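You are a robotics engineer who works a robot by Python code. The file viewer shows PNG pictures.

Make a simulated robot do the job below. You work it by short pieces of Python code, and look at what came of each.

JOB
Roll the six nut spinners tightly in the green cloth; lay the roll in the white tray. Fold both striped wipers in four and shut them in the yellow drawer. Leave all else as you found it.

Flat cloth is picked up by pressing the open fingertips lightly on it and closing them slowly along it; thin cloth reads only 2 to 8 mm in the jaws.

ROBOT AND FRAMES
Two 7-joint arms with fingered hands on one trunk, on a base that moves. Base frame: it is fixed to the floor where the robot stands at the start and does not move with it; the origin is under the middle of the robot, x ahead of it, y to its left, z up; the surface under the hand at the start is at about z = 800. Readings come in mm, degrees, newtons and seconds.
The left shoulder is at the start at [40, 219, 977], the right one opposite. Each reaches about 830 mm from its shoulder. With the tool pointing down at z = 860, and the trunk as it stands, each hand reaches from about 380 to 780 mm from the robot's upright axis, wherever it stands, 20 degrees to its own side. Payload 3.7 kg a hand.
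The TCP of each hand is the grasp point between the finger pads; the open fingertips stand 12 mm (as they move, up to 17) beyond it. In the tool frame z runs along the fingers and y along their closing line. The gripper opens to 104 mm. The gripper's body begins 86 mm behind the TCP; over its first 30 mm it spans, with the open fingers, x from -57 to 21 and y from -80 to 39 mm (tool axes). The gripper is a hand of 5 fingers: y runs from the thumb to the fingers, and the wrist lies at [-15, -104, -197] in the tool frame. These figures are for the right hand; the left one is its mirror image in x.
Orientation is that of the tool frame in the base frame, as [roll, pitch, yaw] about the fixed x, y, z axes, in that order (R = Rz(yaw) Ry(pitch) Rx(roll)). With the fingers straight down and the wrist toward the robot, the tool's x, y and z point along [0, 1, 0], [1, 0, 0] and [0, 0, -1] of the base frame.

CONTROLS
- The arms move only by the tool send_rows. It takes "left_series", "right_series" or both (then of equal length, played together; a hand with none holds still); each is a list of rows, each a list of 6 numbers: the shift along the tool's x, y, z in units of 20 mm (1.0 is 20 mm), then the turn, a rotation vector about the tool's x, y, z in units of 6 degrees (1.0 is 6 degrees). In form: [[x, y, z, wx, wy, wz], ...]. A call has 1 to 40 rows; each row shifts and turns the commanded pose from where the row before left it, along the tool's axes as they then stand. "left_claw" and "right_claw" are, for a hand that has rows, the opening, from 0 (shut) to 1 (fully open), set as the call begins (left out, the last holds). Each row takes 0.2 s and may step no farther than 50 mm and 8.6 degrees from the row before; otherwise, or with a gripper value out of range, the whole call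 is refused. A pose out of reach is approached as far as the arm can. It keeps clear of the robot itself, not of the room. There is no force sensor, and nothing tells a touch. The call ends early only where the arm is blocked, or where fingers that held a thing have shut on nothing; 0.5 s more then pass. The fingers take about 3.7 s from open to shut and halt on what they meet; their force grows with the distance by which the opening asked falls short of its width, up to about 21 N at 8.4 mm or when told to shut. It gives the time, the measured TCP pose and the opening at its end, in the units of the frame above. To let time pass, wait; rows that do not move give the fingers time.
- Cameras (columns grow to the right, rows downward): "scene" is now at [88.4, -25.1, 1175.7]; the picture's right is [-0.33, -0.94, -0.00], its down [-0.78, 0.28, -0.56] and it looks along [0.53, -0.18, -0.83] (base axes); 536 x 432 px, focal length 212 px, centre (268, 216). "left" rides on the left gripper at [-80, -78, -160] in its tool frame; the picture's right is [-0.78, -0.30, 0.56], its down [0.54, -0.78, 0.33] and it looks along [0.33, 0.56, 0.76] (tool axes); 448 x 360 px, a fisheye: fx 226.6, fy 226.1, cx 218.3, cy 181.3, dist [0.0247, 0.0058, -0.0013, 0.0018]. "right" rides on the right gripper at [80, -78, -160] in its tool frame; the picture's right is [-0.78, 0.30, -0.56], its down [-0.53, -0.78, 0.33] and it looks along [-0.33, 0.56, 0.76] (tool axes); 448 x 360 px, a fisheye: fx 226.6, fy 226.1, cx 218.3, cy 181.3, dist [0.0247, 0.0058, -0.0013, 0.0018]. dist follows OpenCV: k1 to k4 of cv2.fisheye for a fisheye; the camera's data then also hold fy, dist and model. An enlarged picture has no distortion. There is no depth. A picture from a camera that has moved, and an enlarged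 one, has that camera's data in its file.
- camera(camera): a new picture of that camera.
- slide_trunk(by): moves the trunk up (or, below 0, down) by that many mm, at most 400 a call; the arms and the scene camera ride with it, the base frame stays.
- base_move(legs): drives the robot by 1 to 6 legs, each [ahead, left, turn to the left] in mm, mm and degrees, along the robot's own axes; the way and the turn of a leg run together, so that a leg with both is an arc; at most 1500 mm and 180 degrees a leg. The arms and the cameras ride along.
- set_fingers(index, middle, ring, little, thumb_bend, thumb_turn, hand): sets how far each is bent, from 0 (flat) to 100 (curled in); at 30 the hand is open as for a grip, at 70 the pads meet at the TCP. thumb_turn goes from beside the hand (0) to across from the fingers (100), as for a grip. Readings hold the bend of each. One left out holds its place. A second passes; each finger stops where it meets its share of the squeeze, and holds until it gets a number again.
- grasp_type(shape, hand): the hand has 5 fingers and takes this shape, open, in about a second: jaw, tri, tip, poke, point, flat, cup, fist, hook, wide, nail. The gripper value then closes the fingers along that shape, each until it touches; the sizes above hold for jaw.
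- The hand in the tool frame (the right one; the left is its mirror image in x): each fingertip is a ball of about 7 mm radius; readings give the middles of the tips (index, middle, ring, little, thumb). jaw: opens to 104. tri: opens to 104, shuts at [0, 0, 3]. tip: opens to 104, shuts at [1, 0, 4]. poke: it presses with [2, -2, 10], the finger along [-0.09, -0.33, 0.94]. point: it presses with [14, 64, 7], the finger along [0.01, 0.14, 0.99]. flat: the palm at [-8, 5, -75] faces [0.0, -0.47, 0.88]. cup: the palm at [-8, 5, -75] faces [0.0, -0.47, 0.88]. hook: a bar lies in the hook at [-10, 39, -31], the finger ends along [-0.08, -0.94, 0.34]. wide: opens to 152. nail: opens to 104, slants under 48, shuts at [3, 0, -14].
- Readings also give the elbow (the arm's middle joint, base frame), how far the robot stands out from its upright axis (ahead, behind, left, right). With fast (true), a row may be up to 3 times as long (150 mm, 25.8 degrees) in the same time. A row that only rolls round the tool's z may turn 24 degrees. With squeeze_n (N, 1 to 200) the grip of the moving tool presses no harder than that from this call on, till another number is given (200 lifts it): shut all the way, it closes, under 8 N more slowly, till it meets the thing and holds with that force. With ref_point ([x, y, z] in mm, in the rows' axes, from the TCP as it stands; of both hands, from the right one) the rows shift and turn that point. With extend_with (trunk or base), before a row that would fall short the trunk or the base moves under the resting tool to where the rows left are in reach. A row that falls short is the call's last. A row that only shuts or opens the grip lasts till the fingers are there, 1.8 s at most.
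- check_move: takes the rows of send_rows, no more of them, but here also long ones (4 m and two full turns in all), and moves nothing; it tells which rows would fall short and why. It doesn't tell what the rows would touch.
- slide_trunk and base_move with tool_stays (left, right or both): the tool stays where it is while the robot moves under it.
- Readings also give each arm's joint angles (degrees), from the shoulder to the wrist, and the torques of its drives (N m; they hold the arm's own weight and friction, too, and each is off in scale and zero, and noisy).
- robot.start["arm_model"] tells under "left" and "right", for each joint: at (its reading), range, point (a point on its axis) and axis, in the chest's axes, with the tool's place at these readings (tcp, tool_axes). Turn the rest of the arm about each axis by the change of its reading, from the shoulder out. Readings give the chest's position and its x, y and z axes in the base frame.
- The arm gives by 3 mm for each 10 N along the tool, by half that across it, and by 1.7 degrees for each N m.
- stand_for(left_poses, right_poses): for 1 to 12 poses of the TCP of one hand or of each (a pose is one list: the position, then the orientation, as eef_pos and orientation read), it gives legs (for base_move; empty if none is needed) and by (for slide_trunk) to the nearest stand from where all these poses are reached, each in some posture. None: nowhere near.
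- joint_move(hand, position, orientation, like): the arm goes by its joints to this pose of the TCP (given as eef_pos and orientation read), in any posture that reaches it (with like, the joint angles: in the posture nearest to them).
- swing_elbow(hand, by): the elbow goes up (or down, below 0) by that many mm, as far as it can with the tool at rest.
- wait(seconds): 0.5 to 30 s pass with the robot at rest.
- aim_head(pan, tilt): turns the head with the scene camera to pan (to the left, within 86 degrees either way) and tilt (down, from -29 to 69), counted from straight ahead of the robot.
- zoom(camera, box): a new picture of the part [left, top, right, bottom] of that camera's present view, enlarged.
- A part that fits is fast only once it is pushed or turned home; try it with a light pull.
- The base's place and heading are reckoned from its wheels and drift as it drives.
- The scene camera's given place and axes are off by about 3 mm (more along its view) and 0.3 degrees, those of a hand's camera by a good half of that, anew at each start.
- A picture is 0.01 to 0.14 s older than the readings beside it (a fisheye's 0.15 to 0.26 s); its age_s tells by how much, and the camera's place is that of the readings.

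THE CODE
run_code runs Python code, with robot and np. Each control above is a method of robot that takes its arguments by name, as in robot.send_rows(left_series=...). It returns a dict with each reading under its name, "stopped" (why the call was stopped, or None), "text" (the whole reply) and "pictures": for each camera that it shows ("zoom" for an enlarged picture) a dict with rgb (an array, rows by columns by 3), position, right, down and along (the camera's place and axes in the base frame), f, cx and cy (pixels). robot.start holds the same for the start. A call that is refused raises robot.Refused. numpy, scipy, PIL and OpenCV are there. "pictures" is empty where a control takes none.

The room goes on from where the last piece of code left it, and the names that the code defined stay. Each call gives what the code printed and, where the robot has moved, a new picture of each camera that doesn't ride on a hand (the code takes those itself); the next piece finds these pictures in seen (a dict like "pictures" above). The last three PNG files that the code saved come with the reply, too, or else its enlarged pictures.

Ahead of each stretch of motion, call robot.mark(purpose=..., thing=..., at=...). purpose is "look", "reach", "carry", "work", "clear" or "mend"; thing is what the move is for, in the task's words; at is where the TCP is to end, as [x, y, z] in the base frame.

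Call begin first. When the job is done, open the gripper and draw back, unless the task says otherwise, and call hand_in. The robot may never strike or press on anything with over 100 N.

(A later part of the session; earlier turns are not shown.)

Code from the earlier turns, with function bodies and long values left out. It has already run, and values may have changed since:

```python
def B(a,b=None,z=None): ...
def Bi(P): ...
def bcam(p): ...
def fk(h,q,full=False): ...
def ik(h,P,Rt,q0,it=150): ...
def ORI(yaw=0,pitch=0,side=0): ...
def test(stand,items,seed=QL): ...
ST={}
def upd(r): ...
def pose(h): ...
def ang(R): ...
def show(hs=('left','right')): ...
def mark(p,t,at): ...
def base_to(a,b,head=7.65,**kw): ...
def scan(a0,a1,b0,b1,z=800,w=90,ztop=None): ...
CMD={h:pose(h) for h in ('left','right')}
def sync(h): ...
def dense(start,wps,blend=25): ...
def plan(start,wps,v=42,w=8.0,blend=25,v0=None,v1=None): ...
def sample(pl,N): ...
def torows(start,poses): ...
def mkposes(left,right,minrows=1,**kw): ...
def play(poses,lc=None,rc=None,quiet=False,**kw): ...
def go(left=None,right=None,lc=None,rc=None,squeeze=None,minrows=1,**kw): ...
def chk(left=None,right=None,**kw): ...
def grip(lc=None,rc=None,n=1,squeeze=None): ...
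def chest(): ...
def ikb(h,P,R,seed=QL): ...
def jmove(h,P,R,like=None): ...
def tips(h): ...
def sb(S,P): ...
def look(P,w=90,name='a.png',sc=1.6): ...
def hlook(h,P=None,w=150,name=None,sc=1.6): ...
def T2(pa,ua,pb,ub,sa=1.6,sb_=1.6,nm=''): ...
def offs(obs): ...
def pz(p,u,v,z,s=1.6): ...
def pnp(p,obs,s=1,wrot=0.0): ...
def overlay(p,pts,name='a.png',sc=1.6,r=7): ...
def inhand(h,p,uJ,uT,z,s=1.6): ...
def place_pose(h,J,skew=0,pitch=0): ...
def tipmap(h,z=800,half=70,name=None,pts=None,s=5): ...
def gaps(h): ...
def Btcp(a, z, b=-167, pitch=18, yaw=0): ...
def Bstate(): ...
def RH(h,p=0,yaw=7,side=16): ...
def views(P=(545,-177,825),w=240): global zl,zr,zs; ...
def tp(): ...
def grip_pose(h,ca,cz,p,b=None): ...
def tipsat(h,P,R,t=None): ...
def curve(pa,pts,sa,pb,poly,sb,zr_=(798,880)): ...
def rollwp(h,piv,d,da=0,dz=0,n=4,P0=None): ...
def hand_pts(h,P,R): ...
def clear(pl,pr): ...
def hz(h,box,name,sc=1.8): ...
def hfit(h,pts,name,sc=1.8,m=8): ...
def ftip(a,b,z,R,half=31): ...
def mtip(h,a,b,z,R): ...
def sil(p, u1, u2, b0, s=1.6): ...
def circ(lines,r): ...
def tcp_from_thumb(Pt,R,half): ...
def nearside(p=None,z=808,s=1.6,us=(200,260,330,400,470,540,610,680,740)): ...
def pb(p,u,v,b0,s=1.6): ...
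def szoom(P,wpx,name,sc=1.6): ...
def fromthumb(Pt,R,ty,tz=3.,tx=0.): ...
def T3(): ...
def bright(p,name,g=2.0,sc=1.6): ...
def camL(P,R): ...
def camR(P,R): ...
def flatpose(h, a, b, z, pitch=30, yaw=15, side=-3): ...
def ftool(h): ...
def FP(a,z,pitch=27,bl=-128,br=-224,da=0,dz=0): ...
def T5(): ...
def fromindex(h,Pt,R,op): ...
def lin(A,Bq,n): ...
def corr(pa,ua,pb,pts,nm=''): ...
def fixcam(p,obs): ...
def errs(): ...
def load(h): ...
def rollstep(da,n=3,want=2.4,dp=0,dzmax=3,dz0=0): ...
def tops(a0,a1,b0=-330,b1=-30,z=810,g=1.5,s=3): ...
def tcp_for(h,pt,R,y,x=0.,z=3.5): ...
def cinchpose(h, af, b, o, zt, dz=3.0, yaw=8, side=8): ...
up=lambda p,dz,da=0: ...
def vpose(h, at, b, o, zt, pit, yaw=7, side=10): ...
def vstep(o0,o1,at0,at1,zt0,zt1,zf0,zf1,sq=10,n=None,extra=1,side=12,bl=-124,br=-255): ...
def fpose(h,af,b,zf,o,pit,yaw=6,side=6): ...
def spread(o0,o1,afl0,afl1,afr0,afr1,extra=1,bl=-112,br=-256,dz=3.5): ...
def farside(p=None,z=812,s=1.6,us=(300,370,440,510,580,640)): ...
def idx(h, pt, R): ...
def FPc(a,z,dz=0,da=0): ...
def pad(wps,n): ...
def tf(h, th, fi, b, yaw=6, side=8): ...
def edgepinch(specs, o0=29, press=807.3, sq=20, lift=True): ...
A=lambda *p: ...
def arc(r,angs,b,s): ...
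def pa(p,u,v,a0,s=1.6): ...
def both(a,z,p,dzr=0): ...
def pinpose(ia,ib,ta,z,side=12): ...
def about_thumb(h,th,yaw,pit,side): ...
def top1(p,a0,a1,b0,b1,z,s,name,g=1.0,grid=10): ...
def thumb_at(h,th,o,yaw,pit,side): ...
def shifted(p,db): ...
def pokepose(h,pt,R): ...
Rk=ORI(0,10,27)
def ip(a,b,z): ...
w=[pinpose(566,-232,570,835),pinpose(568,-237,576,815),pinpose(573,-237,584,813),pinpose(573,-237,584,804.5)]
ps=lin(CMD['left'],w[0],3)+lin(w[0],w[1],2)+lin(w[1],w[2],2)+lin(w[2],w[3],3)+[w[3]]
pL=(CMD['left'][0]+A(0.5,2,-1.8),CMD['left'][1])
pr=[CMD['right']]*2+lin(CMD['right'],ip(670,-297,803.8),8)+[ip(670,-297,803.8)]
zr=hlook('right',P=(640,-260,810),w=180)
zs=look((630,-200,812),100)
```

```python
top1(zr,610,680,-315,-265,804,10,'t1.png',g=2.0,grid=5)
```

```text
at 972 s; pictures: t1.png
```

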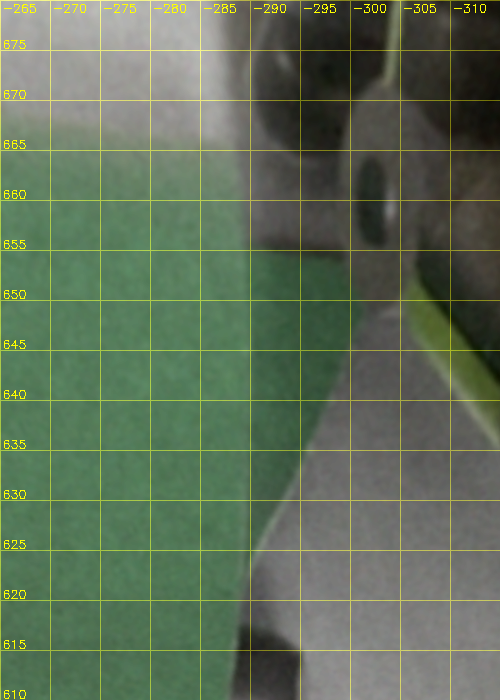

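```python
mark('mend','green cloth inner corner',ip(664,-298,800.5)[0])
ps=[ip(666,-298,813),ip(655,-297,817),ip(645,-295,816),ip(645,-294.5,811),ip(645,-294.5,806),ip(645,-294.5,802),ip(645,-294.5,800.3),ip(645,-294.5,800.3)]
play({'right':ps},quiet=True)
print(tips('right')[0].round(1),load('right').round(1))
play({'right':lin(ps[-1],ip(665,-298,800.3),7)+[ip(665,-298,800.3)]},quiet=True)
print(tips('right')[0].round(1),load('right').round(1), tips('left')[[0,4]].round(1), load('left').round(1))
zr=hlook('right',P=(640,-260,810),w=180); zs=look((630,-200,812),100)
bright(zr,'r.png',2.0); bright(zs,'a.png',2.0); top1(zr,550,710,-325,-195,812,5,'t1.png',g=2.0)
```

```text
[ 641.3 -294.7  807. ] [-2.  -0.2  6.4]
[ 661.4 -297.9  807.5] [-3.2  0.8  6.7] [[ 574.2 -233.3  806.4]
 [ 581.2 -128.2  806.4]] [ 0.6 -3.1  3.9]
at 977 s; pictures: scene, r.png, a.png, t1.png
```

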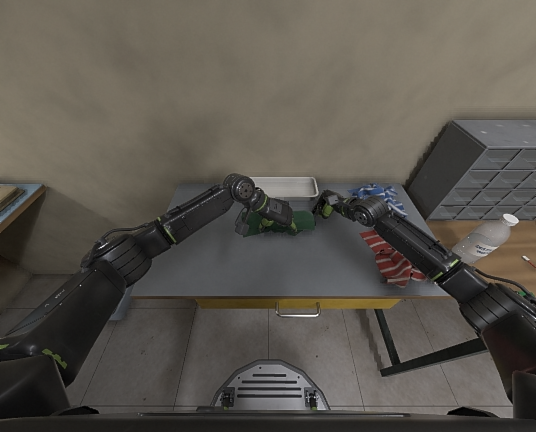

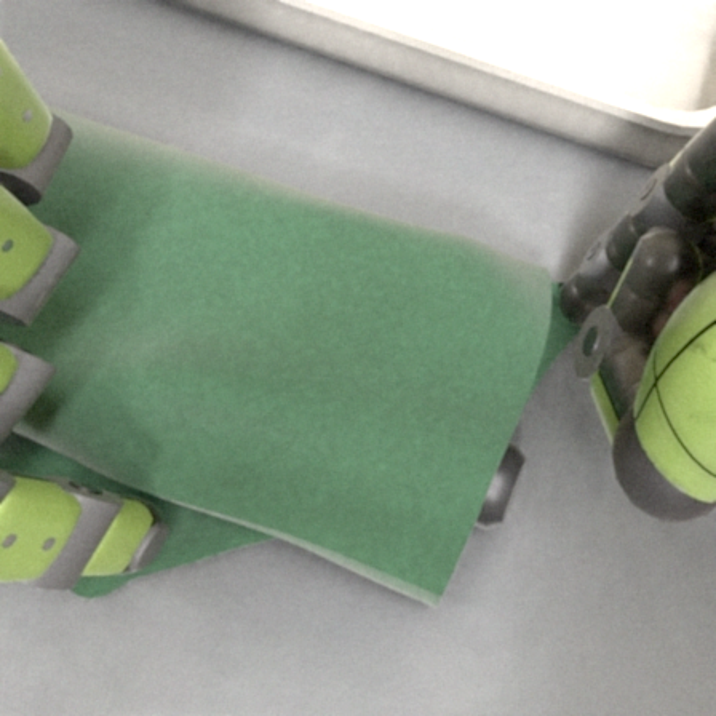

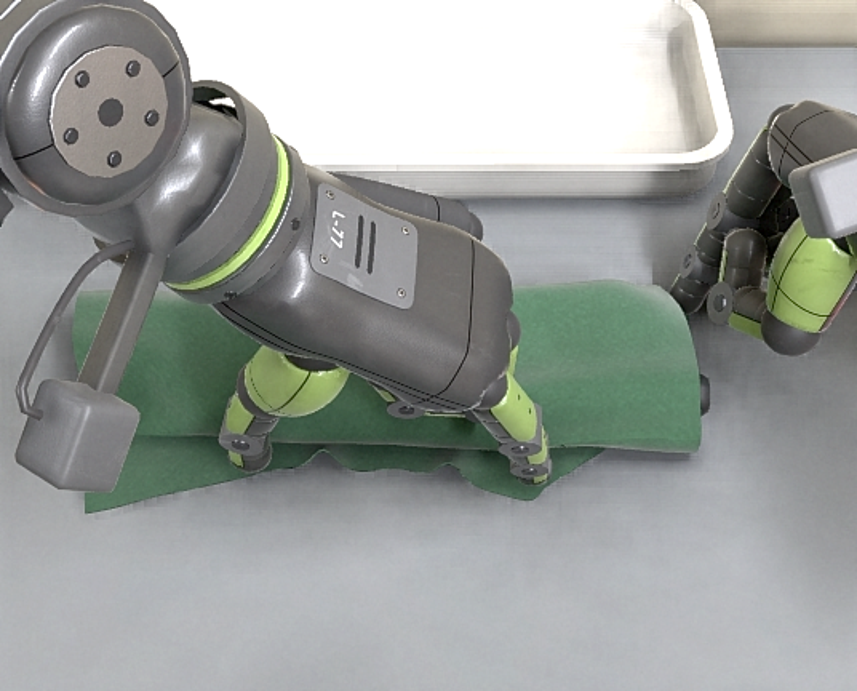

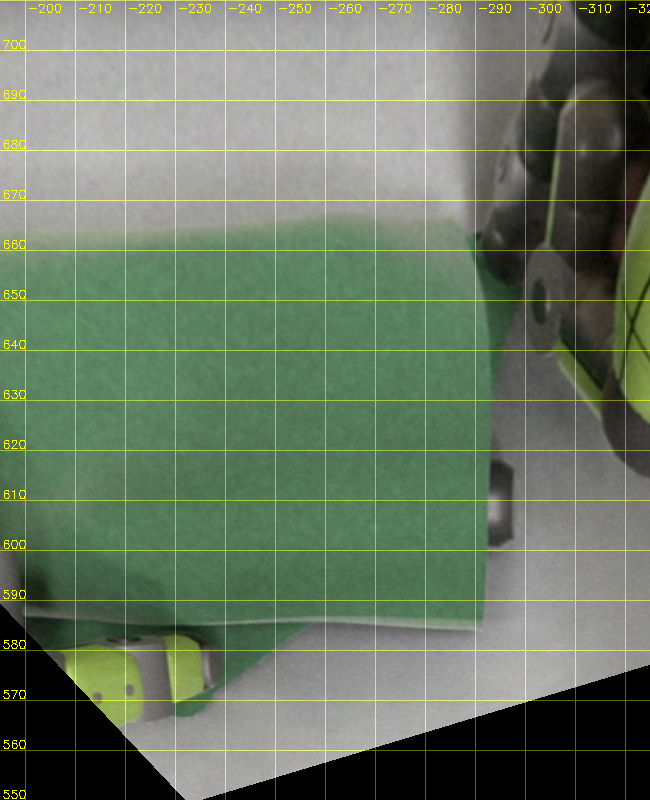

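```python
play({'right':lin(CMD['right'],ip(683,-300,799.5),6)+[ip(683,-300,799.5)]},quiet=True)
print(tips('right')[0].round(1),load('right').round(1), tips('left').round(1), load('left').round(1))
zr=hlook('right',P=(650,-260,810),w=180); zs=look((630,-200,812),100)
bright(zr,'r.png',2.0); bright(zs,'a.png',2.0); top1(zr,550,710,-325,-195,812,5,'t1.png',g=2.0)
```

```text
[ 665.1 -299.6  808.1] [-3.5  0.6  3.8] [[ 574.7 -232.9  804.9]
 [ 578.1 -178.4  858.3]
 [ 592.3 -177.   869.9]
 [ 601.9 -176.5  878.2]
 [ 581.4 -128.5  806.6]] [ 0.9 -3.4  4.2]
at 981 s; pictures: scene, r.png, a.png, t1.png
```

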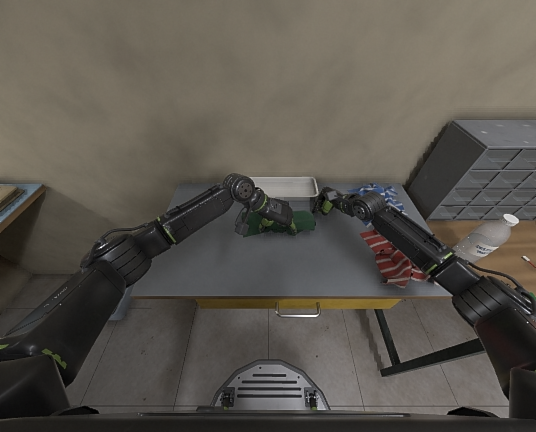

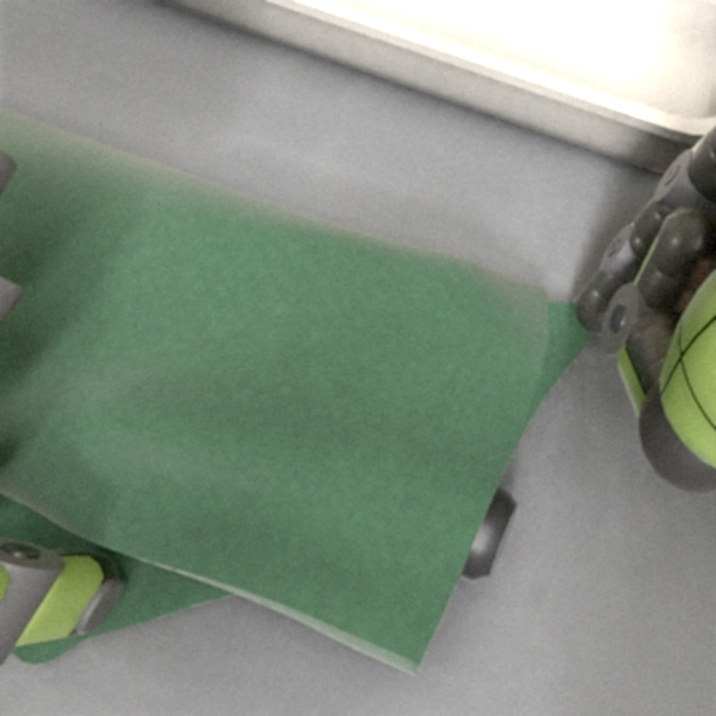

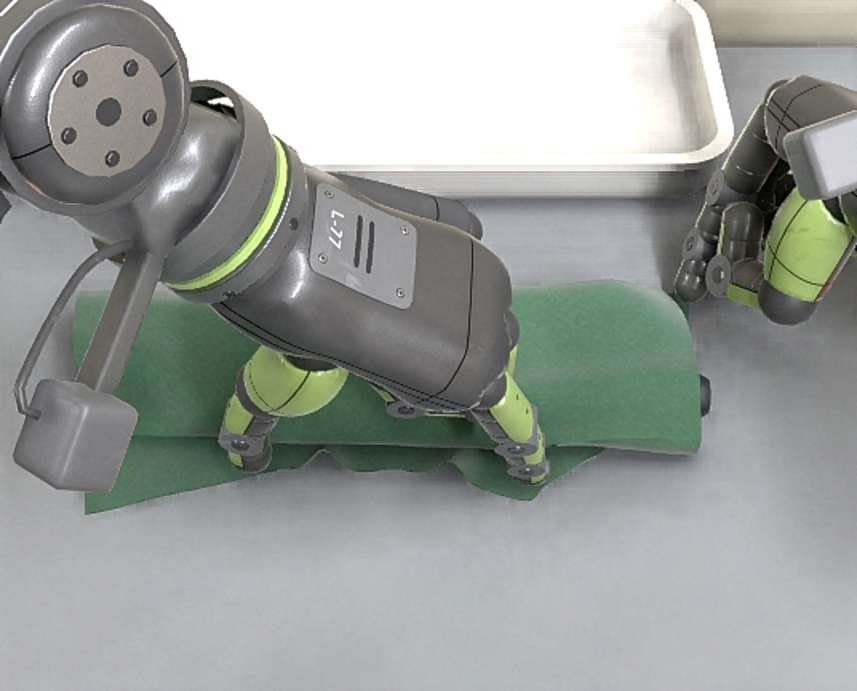

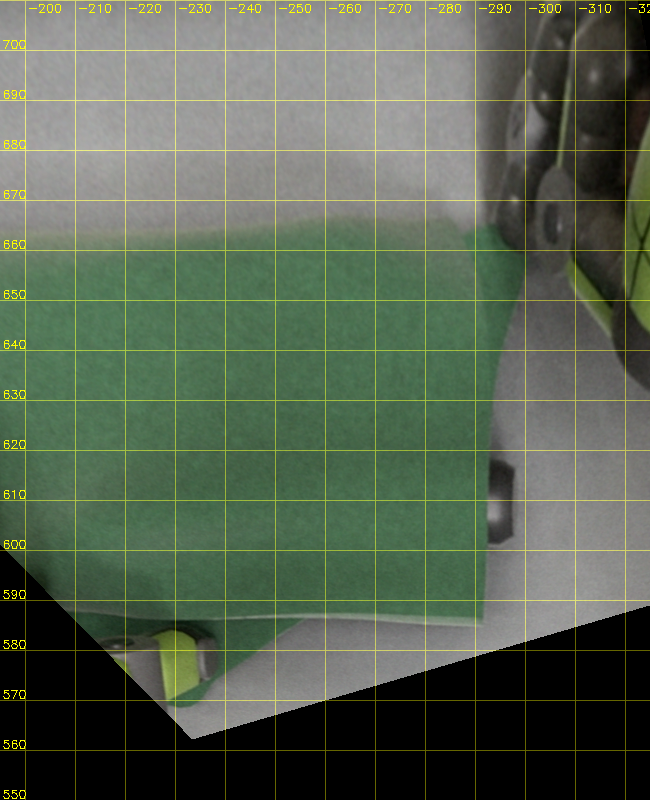

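```python
mark('reach','green cloth roll',(622,-170,862))
wl=[(CMD['left'][0]+A(-2,3,24),CMD['left'][1]),(A(575,-145,866),ORI(-75,0,5)),(A(622,-106,864),ORI(-6,0,-12))]
wr=[(CMD['right'][0]+A(-10,-1,9),Rk),(A(660,-300,862),ORI(2,8,24)),(A(640,-280,866),ORI(4,4,18)),(A(622,-236,864),ORI(6,0,12))]
ps=mkposes(wl,wr,14); print([round(clear(a,b)) for a,b in zip(ps['left'],ps['right'])])
```

```text
[68, 77, 80, 84, 89, 94, 98, 102, 101, 81, 60, 40, 20, 3]
at 981 s; pictures: none, as the robot has not moved
```

```python
play(ps,quiet=True)
upd(robot.grasp_type(shape='tri',hand='left')); upd(robot.grasp_type(shape='tri',hand='right'))
T3()
zl=hlook('left',P=(622,-170,815),w=280); zr=hlook('right',P=(622,-180,815),w=280); zs=look((625,-175,815),120)
tops(540,700,-330,-30,z=814,s=3)
```

```text
L [[675.2, -122.0, 860.9], [681.8, -105.1, 856.6], [562.8, -101.2, 860.7]] 95.9 
R [[673.9, -223.2, 861.3], [675.9, -239.5, 857.0], [562.6, -242.9, 861.8]] 96.3
at 990 s; pictures: scene, t1.png, t2.png, t3.png
```

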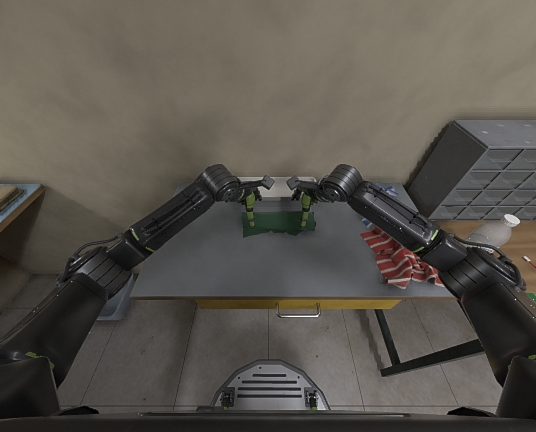

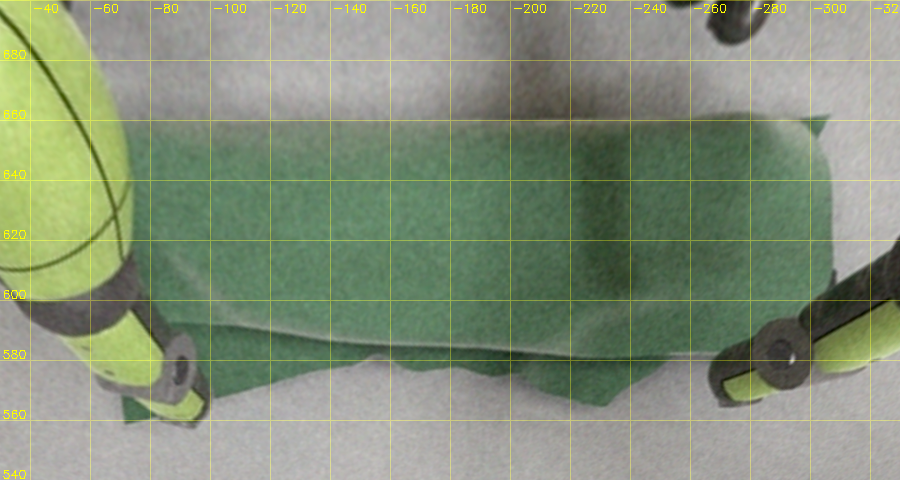

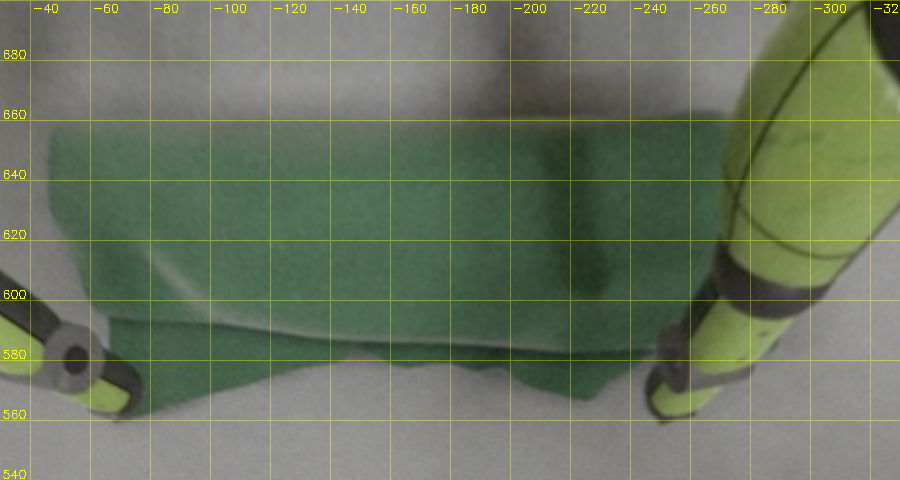

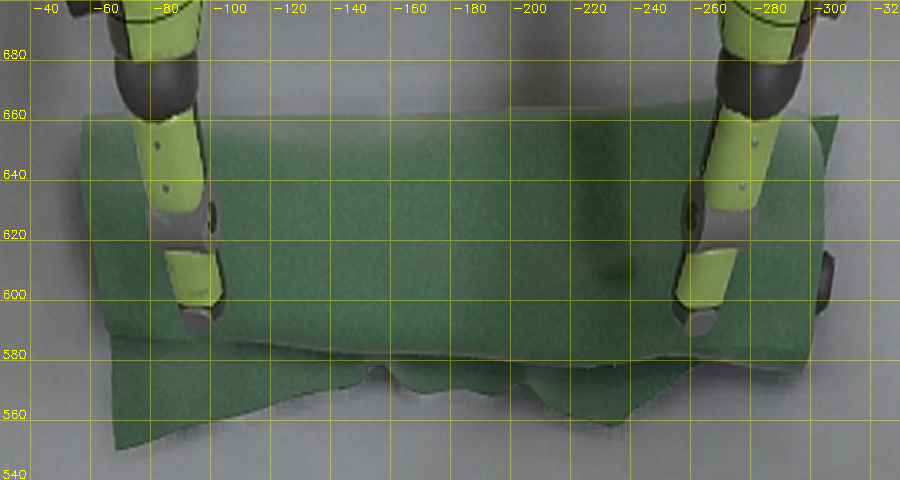

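```python
mark('reach','green cloth roll',(626,-170,813))
pL,oL=tf('left',(580,812),(671,810),-106,6,12); pR,oR=tf('right',(571,811.5),(674,810),-233,6,12)
print(oL,oR,clear(pL,pR))
play({'left':lin(CMD['left'],pL,6)+[pL],'right':lin(CMD['right'],pR,6)+[pR]},lc=oL,rc=oR,quiet=True)
T3(); print(load('left').round(1),load('right').round(1))
mark('work','green cloth roll',(638,-170,813))
pl=[];pr=[];n=8
for k in range(1,n+1):
    t=k/n
    a,ol=tf('left',(580+30*t,811.5),(671-12*t,809.5),-106,6,12); b,orr=tf('right',(571+35*t,811),(674-11*t,809.5),-233,6,12); pl.append(a); pr.append(b)
print(ol,orr,min(clear(a,b) for a,b in zip(pl,pr)))
play({'left':pl+pl[-1:],'right':pr+pr[-1:]},lc=ol,rc=orr,squeeze_n=9,quiet=True)
T3(); print(load('left').round(1),load('right').round(1))
views(A(630,-170,820),260); zs=look((630,-178,820),110)
bright(zl,'l.png',1.6); bright(zr,'r.png',1.9); bright(zs,'a.png',1.9)
```

```text
75.52197536858887 87.5109217510454 0.8757787525739928
L [[669.9, -119.2, 812.0], [671.9, -102.5, 807.1], [580.7, -101.7, 811.4]] 76.4 
R [[665.4, -221.2, 810.1], [671.4, -237.8, 807.1], [569.6, -240.4, 812.1]] 88.1
[ 0.4 -0.8 -0.5] [-2.8 -1.6  0. ]
33.540799340956916 41.519733426244635 0.5332266473695952
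L [[659.8, -117.8, 810.6], [657.5, -100.1, 808.2], [607.0, -103.2, 810.9]] 36.3 
R [[662.8, -222.9, 813.0], [657.5, -240.3, 810.1], [602.8, -238.4, 812.4]] 43.7
[-0.1  0.1 -0.6] [-2.4 -2.5  1.8]
at 995 s; pictures: scene, l.png, r.png, a.png
```

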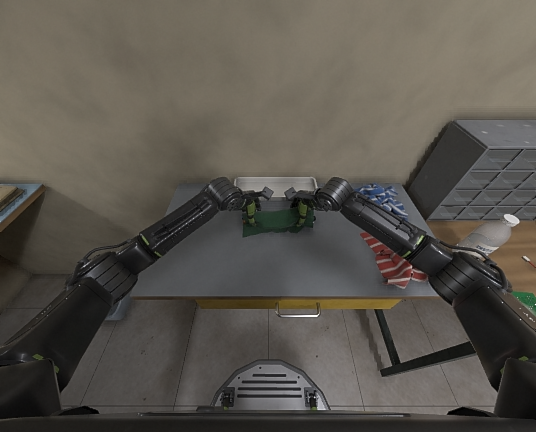

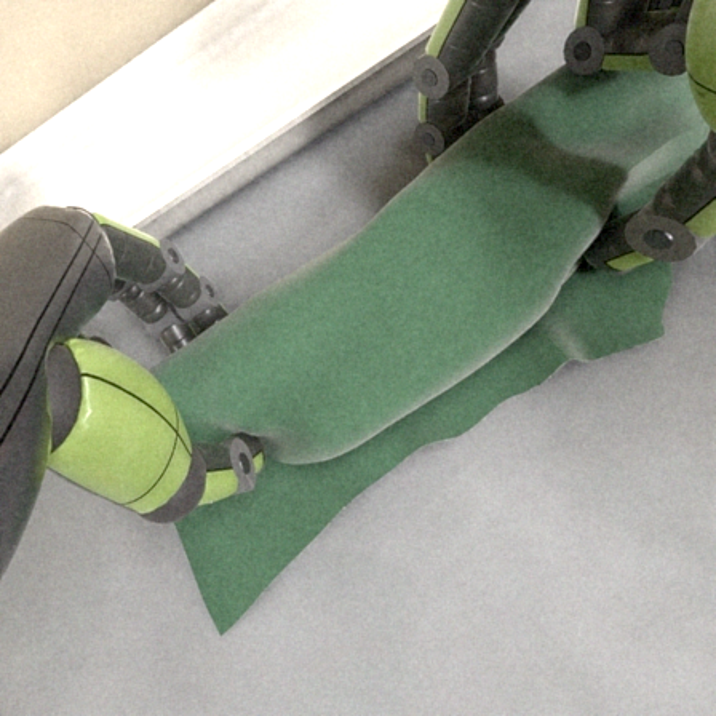

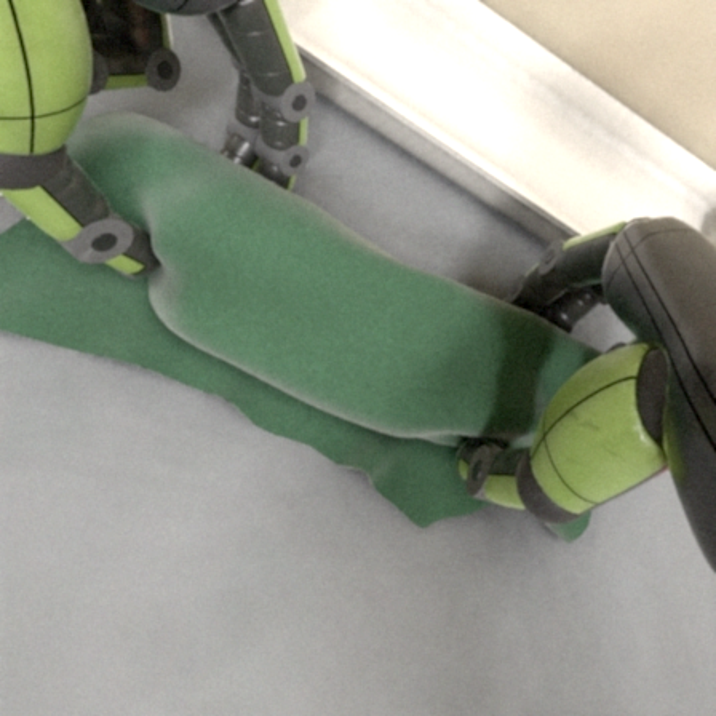

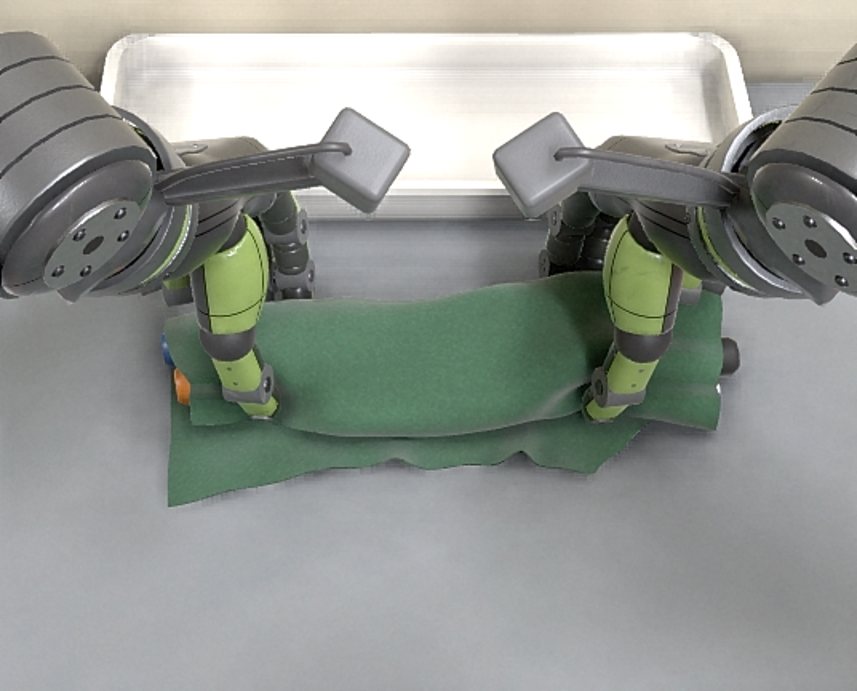

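```python
pL=up(CMD['left'],0,3); pR=up(CMD['right'],0,4)
play({'left':lin(CMD['left'],pL,3)+[pL]*4,'right':lin(CMD['right'],pR,3)+[pR]*4},lc=10,rc=10,squeeze_n=10,quiet=True)
T3(); print(load('left').round(1),load('right').round(1))
mark('carry','green cloth roll',(772,-174,820))
play({'left':lin(CMD['left'],up(CMD['left'],24,0),6),'right':lin(CMD['right'],up(CMD['right'],24,-1),6)},quiet=True)
T3(); print(load('left').round(1),load('right').round(1))
zs=look((635,-178,830),105); z1=look((635,-70,825),40,name='c.png'); z2=look((635,-285,825),40,name='b.png')
bright(zs,'a.png',2.0); bright(z1,'c.png',2.0); bright(z2,'b.png',2.0)
```

```text
L [[661.4, -116.1, 810.6], [659.2, -99.5, 807.9], [609.3, -104.2, 810.8]] 34.3 
R [[668.0, -223.8, 812.7], [660.6, -240.6, 810.5], [605.6, -238.6, 813.2]] 43.7
[-0.1 -0.1 -0.7] [-3.  -2.2  2. ]
L [[660.7, -117.9, 833.3], [661.2, -100.6, 830.9], [613.0, -104.7, 832.9]] 31.6 
R [[657.2, -223.9, 836.1], [651.6, -242.2, 831.9], [617.9, -236.5, 835.5]] 28.5
[ 0.3 -0.8 -1.9] [-3.1 -1.5 -0.6]
at 999 s; pictures: scene, a.png, c.png, b.png
```

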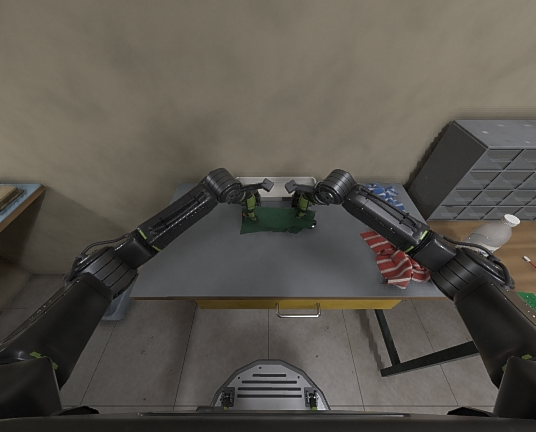

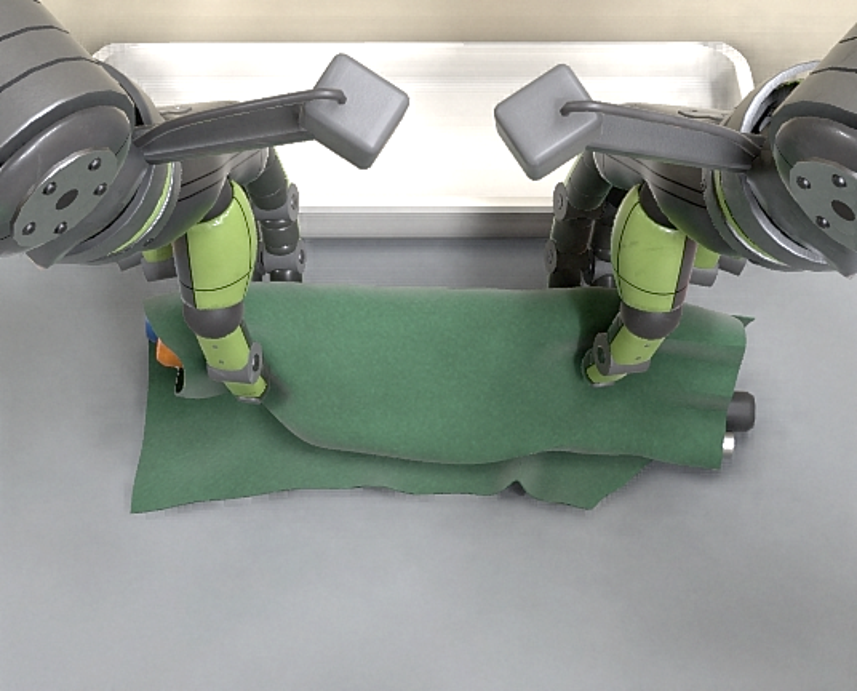

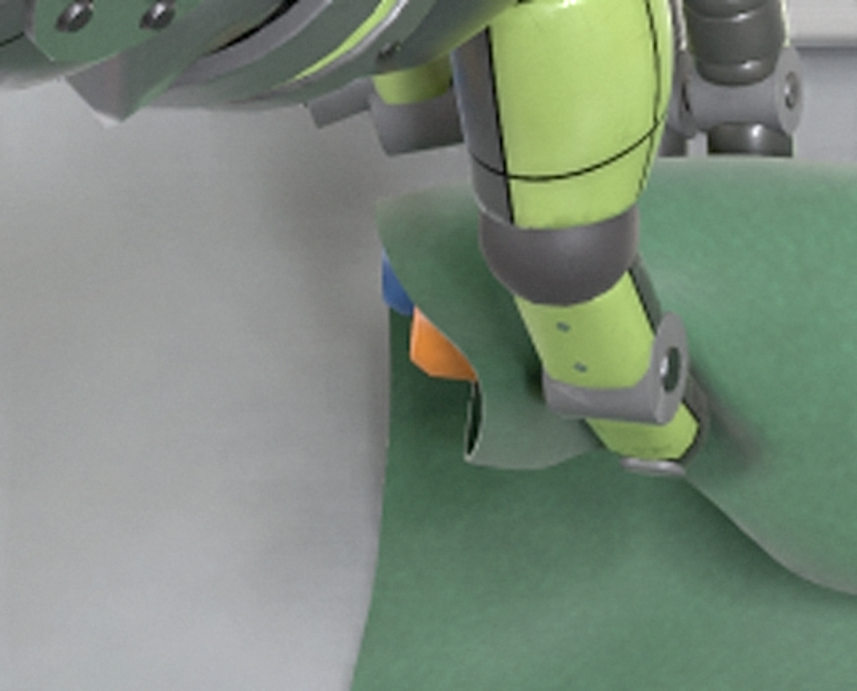

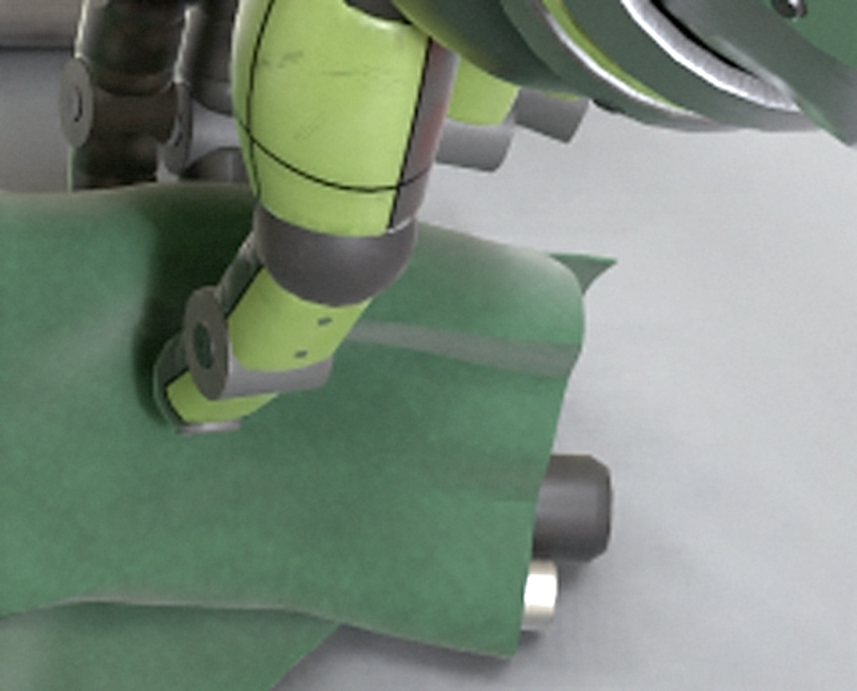

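```python
play({'left':lin(CMD['left'],up(CMD['left'],20,0),7),'right':lin(CMD['right'],up(CMD['right'],28,-6),7)},lc=0,rc=0,squeeze_n=11,quiet=True)
T3(); print(load('left').round(1),load('right').round(1))
zs=look((635,-178,840),105); z2=look((630,-285,835),40,name='b.png'); zl=hlook('left',P=(630,-220,835),w=200)
bright(zs,'a.png',2.0); bright(z2,'b.png',2.0); bright(zl,'l.png',1.7)
```

```text
L [[659.5, -118.2, 853.0], [659.0, -100.5, 849.9], [612.6, -104.5, 852.2]] 31.2 
R [[647.3, -225.7, 861.2], [645.2, -242.4, 858.0], [613.1, -236.0, 862.9]] 21.8
[-0.1 -0.6 -2.6] [-2.4 -2.4 -1.3]
at 1001 s; pictures: scene, a.png, b.png, l.png
```

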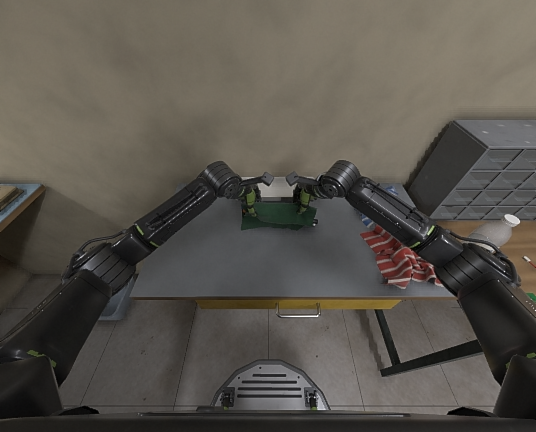

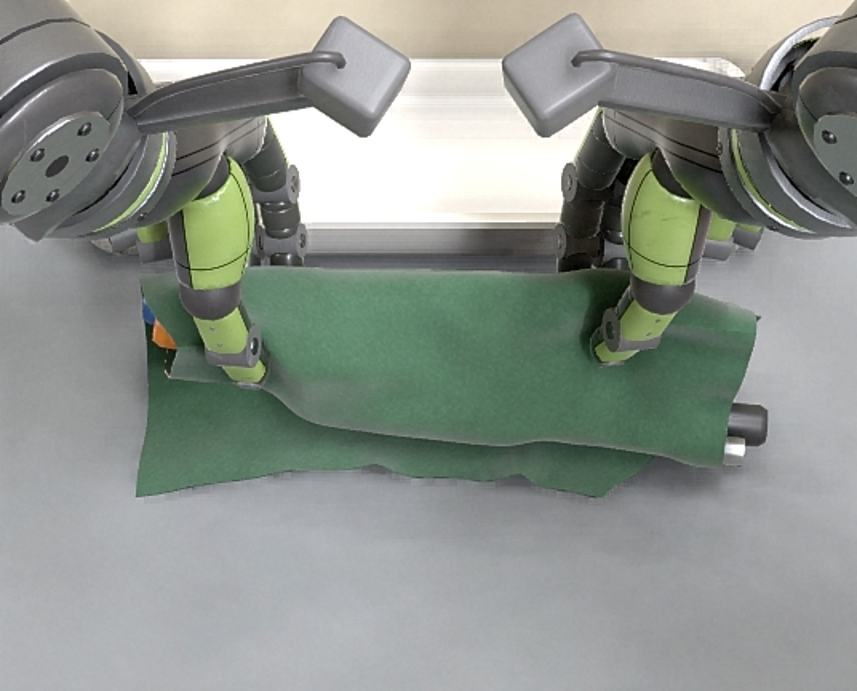

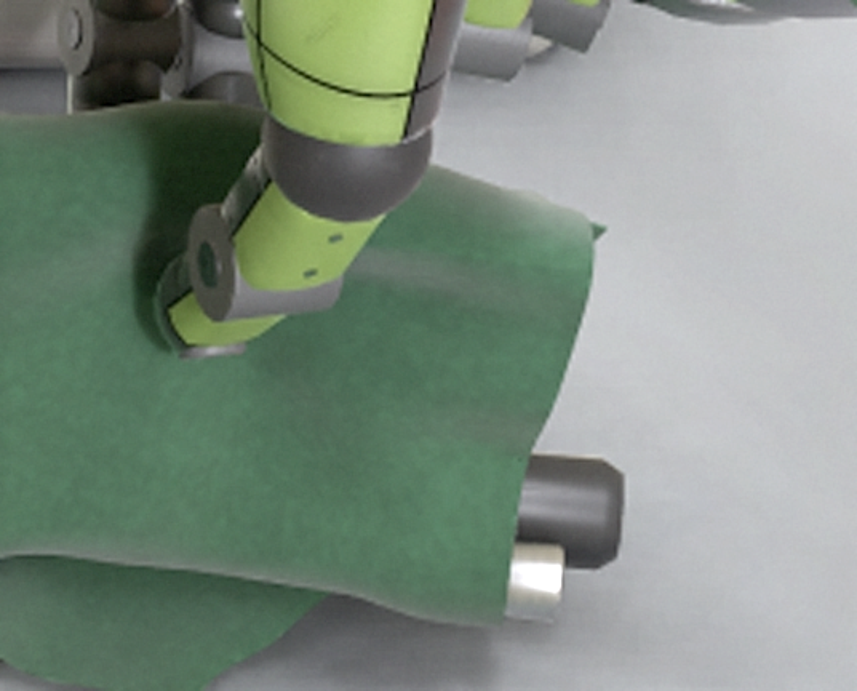

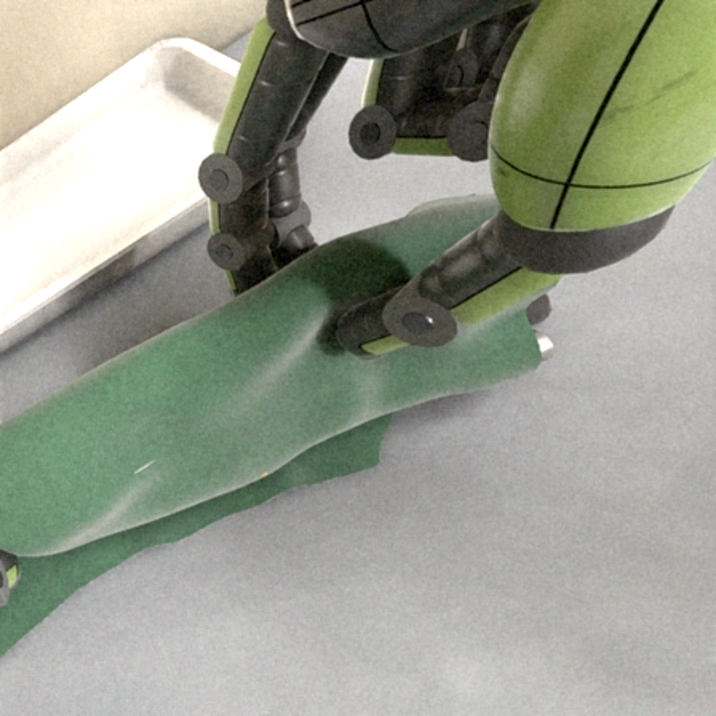

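```python
T2(zl,(548,345),z2,(560,582),nm='socket'); T2(zl,(545,306),z2,(620,510),nm='black'); T2(zl,(536,372),z2,(503,624),nm='front edge'); T2(zl,(377,465),zs,(601,496),nm='tail point')
zr=hlook('right',P=(625,-170,835),w=260); bright(zr,'r.png',1.9); zl2=hlook('left',P=(630,-245,855),w=80,name='l2.png'); bright(zl2,'l2.png',1.8)
```

```text
socket [ 591.4 -299.6  826. ] [0.8 0.8]
black [ 602.5 -309.4  828.5] [1.7 1.7]
front edge [ 586.1 -291.2  823.3] [0.1 0.1]
tail point [ 588.2 -244.7  801.6] [1.3 1.3]
at 1001 s; pictures: r.png, l2.png
```

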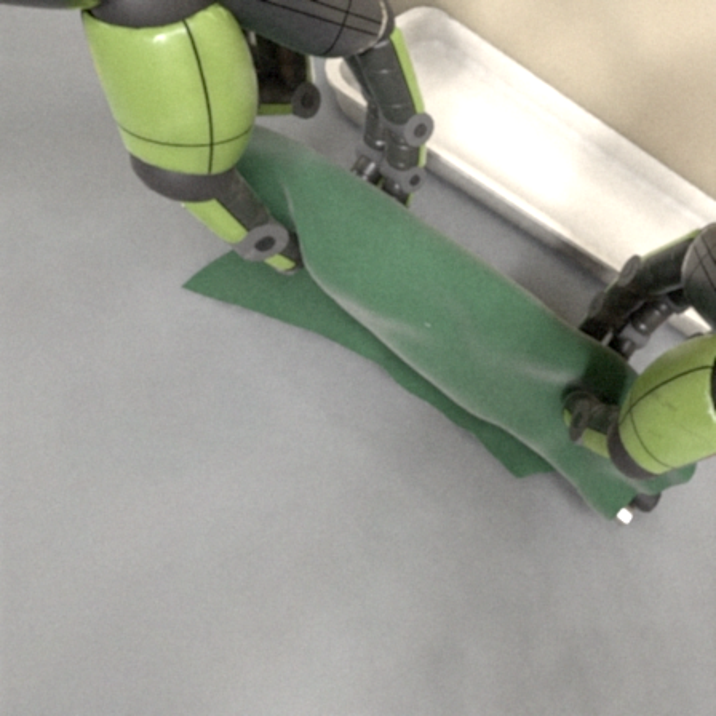

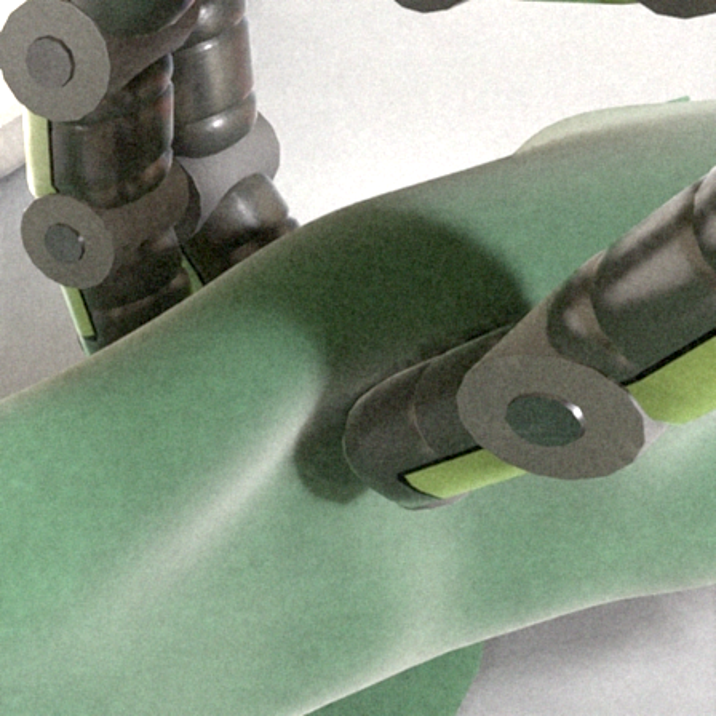

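```python
L0=CMD['left']; R0=CMD['right']; print(L0[0],ang(L0[1]),R0[0],ang(R0[1]), pose('left')[0], pose('right')[0])
def cp(a,dzl,dzr,pit,db=7,ar=None):
    ar=a+2 if ar is None else ar
    return (A(a,L0[0][1]+db,L0[0][2]+dzl),ORI(-6,pit,-12)),(A(ar,R0[0][1]+db,R0[0][2]+dzr),ORI(6,pit,12))
wp=[cp(646,14,14,1,2,642),cp(668,24,24,3,4,666),cp(700,25,25,5,7,700),cp(745,25,25,7,7)]
ps=mkposes([w[0] for w in wp],[w[1] for w in wp],14)
print(min(clear(a,b) for a,b in zip(ps['left'],ps['right'])))
r=robot.check_move(left_series=torows(CMD['left'],ps['left']),right_series=torows(CMD['right'],ps['right'])); print(r['text'][:200])
play(ps,quiet=True)
T3(); print(load('left').round(1),load('right').round(1))
zs=look((735,-175,850),100); zl=hlook('left',P=(735,-200,850),w=240); zr=hlook('right',P=(735,-160,850),w=260)
bright(zs,'a.png',1.7); bright(zl,'l.png',1.4); bright(zr,'r.png',1.7)
```

```text
[ 637.84137675 -105.60406575  857.62500949] [ -6.   -1.2 -12. ] [ 632.10290304 -233.799978    865.3755739 ] [ 6.  -0.5 12. ] [ 637.57469789 -105.91748961  855.2       ] [ 629.17550948 -236.05765879  864.3       ]
1.8750451307630343
every row is in reach
left fingertips at the last pose, as now bent (base frame): [[775.0, -9.0, 882.0], [772.0, 9.0, 879.0], [738.0, 38.0, 938.0], [737.0, 51.0, 942.0], [727.0, -1.0, 875.0]]
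right fi
L [[766.7, -112.1, 882.0], [766.5, -94.7, 880.0], [720.6, -98.6, 875.7]] 30.8 
R [[760.0, -218.2, 889.5], [759.4, -234.4, 884.0], [727.5, -229.9, 883.0]] 15.2
[-0.  -1.4 -1.8] [-2.5 -2.1 -1.9]
at 1005 s; pictures: scene, a.png, l.png, r.png
```

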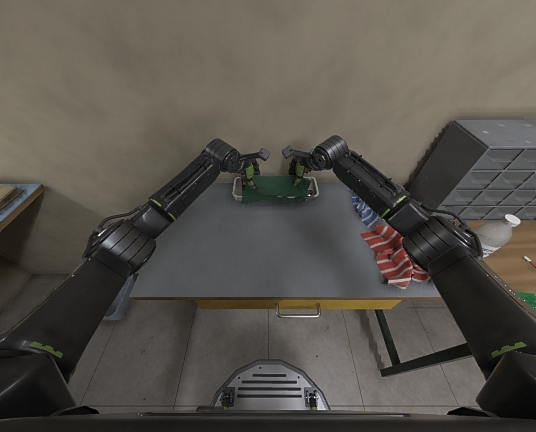

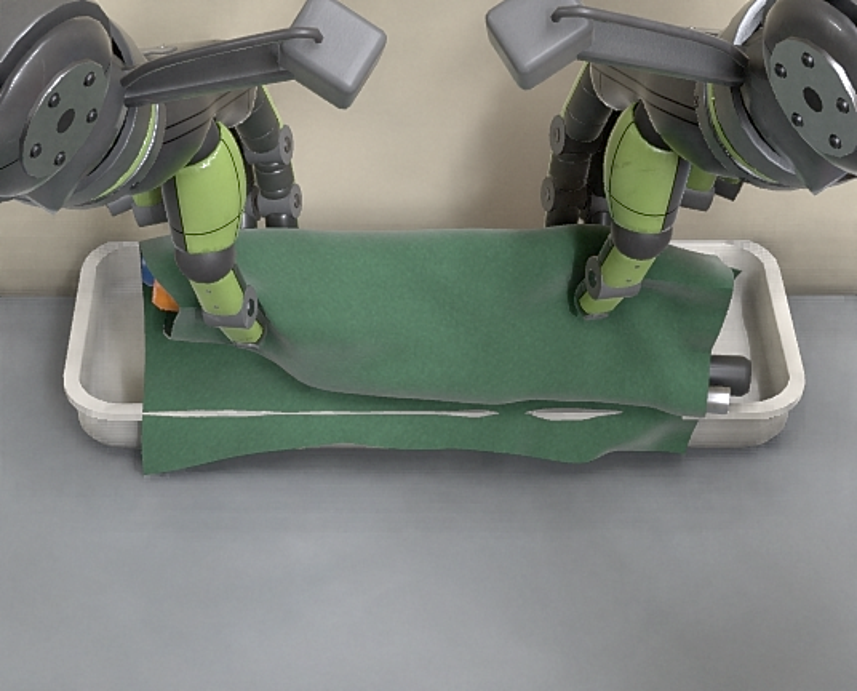

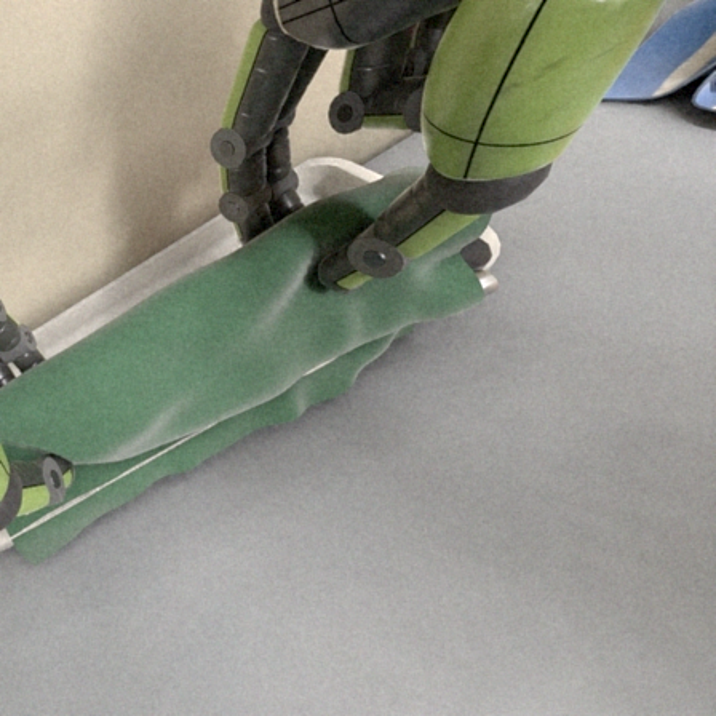

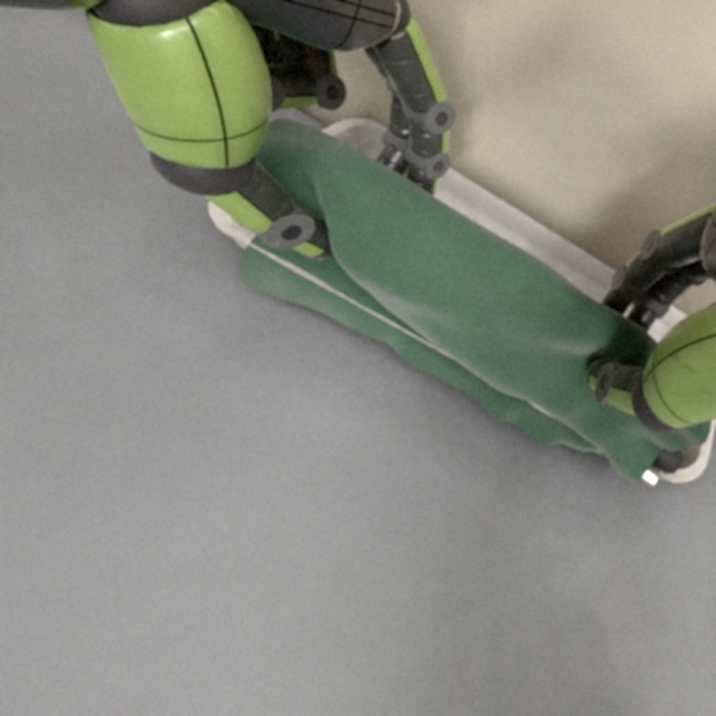

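```python
T2(zl,(494,283),zs,(728,401),nm='socket'); T2(zl,(484,293),zs,(706,417),nm='front edge'); T2(zl,(487,250),zs,(748,375),nm='black')
q=shifted(zr,-9)
print(corr(zs,(450,400),zl,[(150,455),(200,432),(250,405),(300,375),(350,345)],'front mid'))
```

```text
socket [ 707.5 -294.2  847.4] [1.3 1.3]
front edge [ 705.2 -287.4  843.9] [1.8 1.8]
black [ 719.6 -303.6  850.6] [1.4 1.4]
front mid [ 714.6 -181.6  842.8] 0.1 [238. 412.]
None
at 1005 s; pictures: none, as the robot has not moved
```

```python
wp=[cp(757,23,25,8),cp(766,18,23,9,7,769),cp(772,9,14,10,7,776),cp(775,-2,3,11,7,780),cp(776,-12,-9,12,7,783),cp(776,-20,-19,12,7,785)]
pl=[];pr=[];a=CMD['left'];b=CMD['right']
for (l,r),n in zip(wp,(1,1,2,2,2,2)):
    pl+=lin(a,l,n); pr+=lin(b,r,n); a,b=l,r
print(min(clear(x,y) for x,y in zip(pl,pr)))
play({'left':pl,'right':pr},quiet=True)
T3(); print(load('left').round(1),load('right').round(1))
zs=look((765,-175,830),90); zl=hlook('left',P=(765,-200,825),w=240); zr=hlook('right',P=(765,-160,825),w=260)
bright(zs,'a.png',1.7); bright(zl,'l.png',1.4); bright(zr,'r.png',1.7)
```

```text
6.723416420445076
L [[797.8, -112.6, 838.8], [797.7, -95.2, 836.5], [752.4, -99.3, 828.2]] 30.4 
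R [[797.3, -217.9, 847.1], [797.4, -233.9, 842.2], [765.9, -229.7, 839.3]] 15.2
[ 0.2 -2.  -2.1] [-2.8 -1.7 -1. ]
at 1009 s; pictures: scene, a.png, l.png, r.png
```

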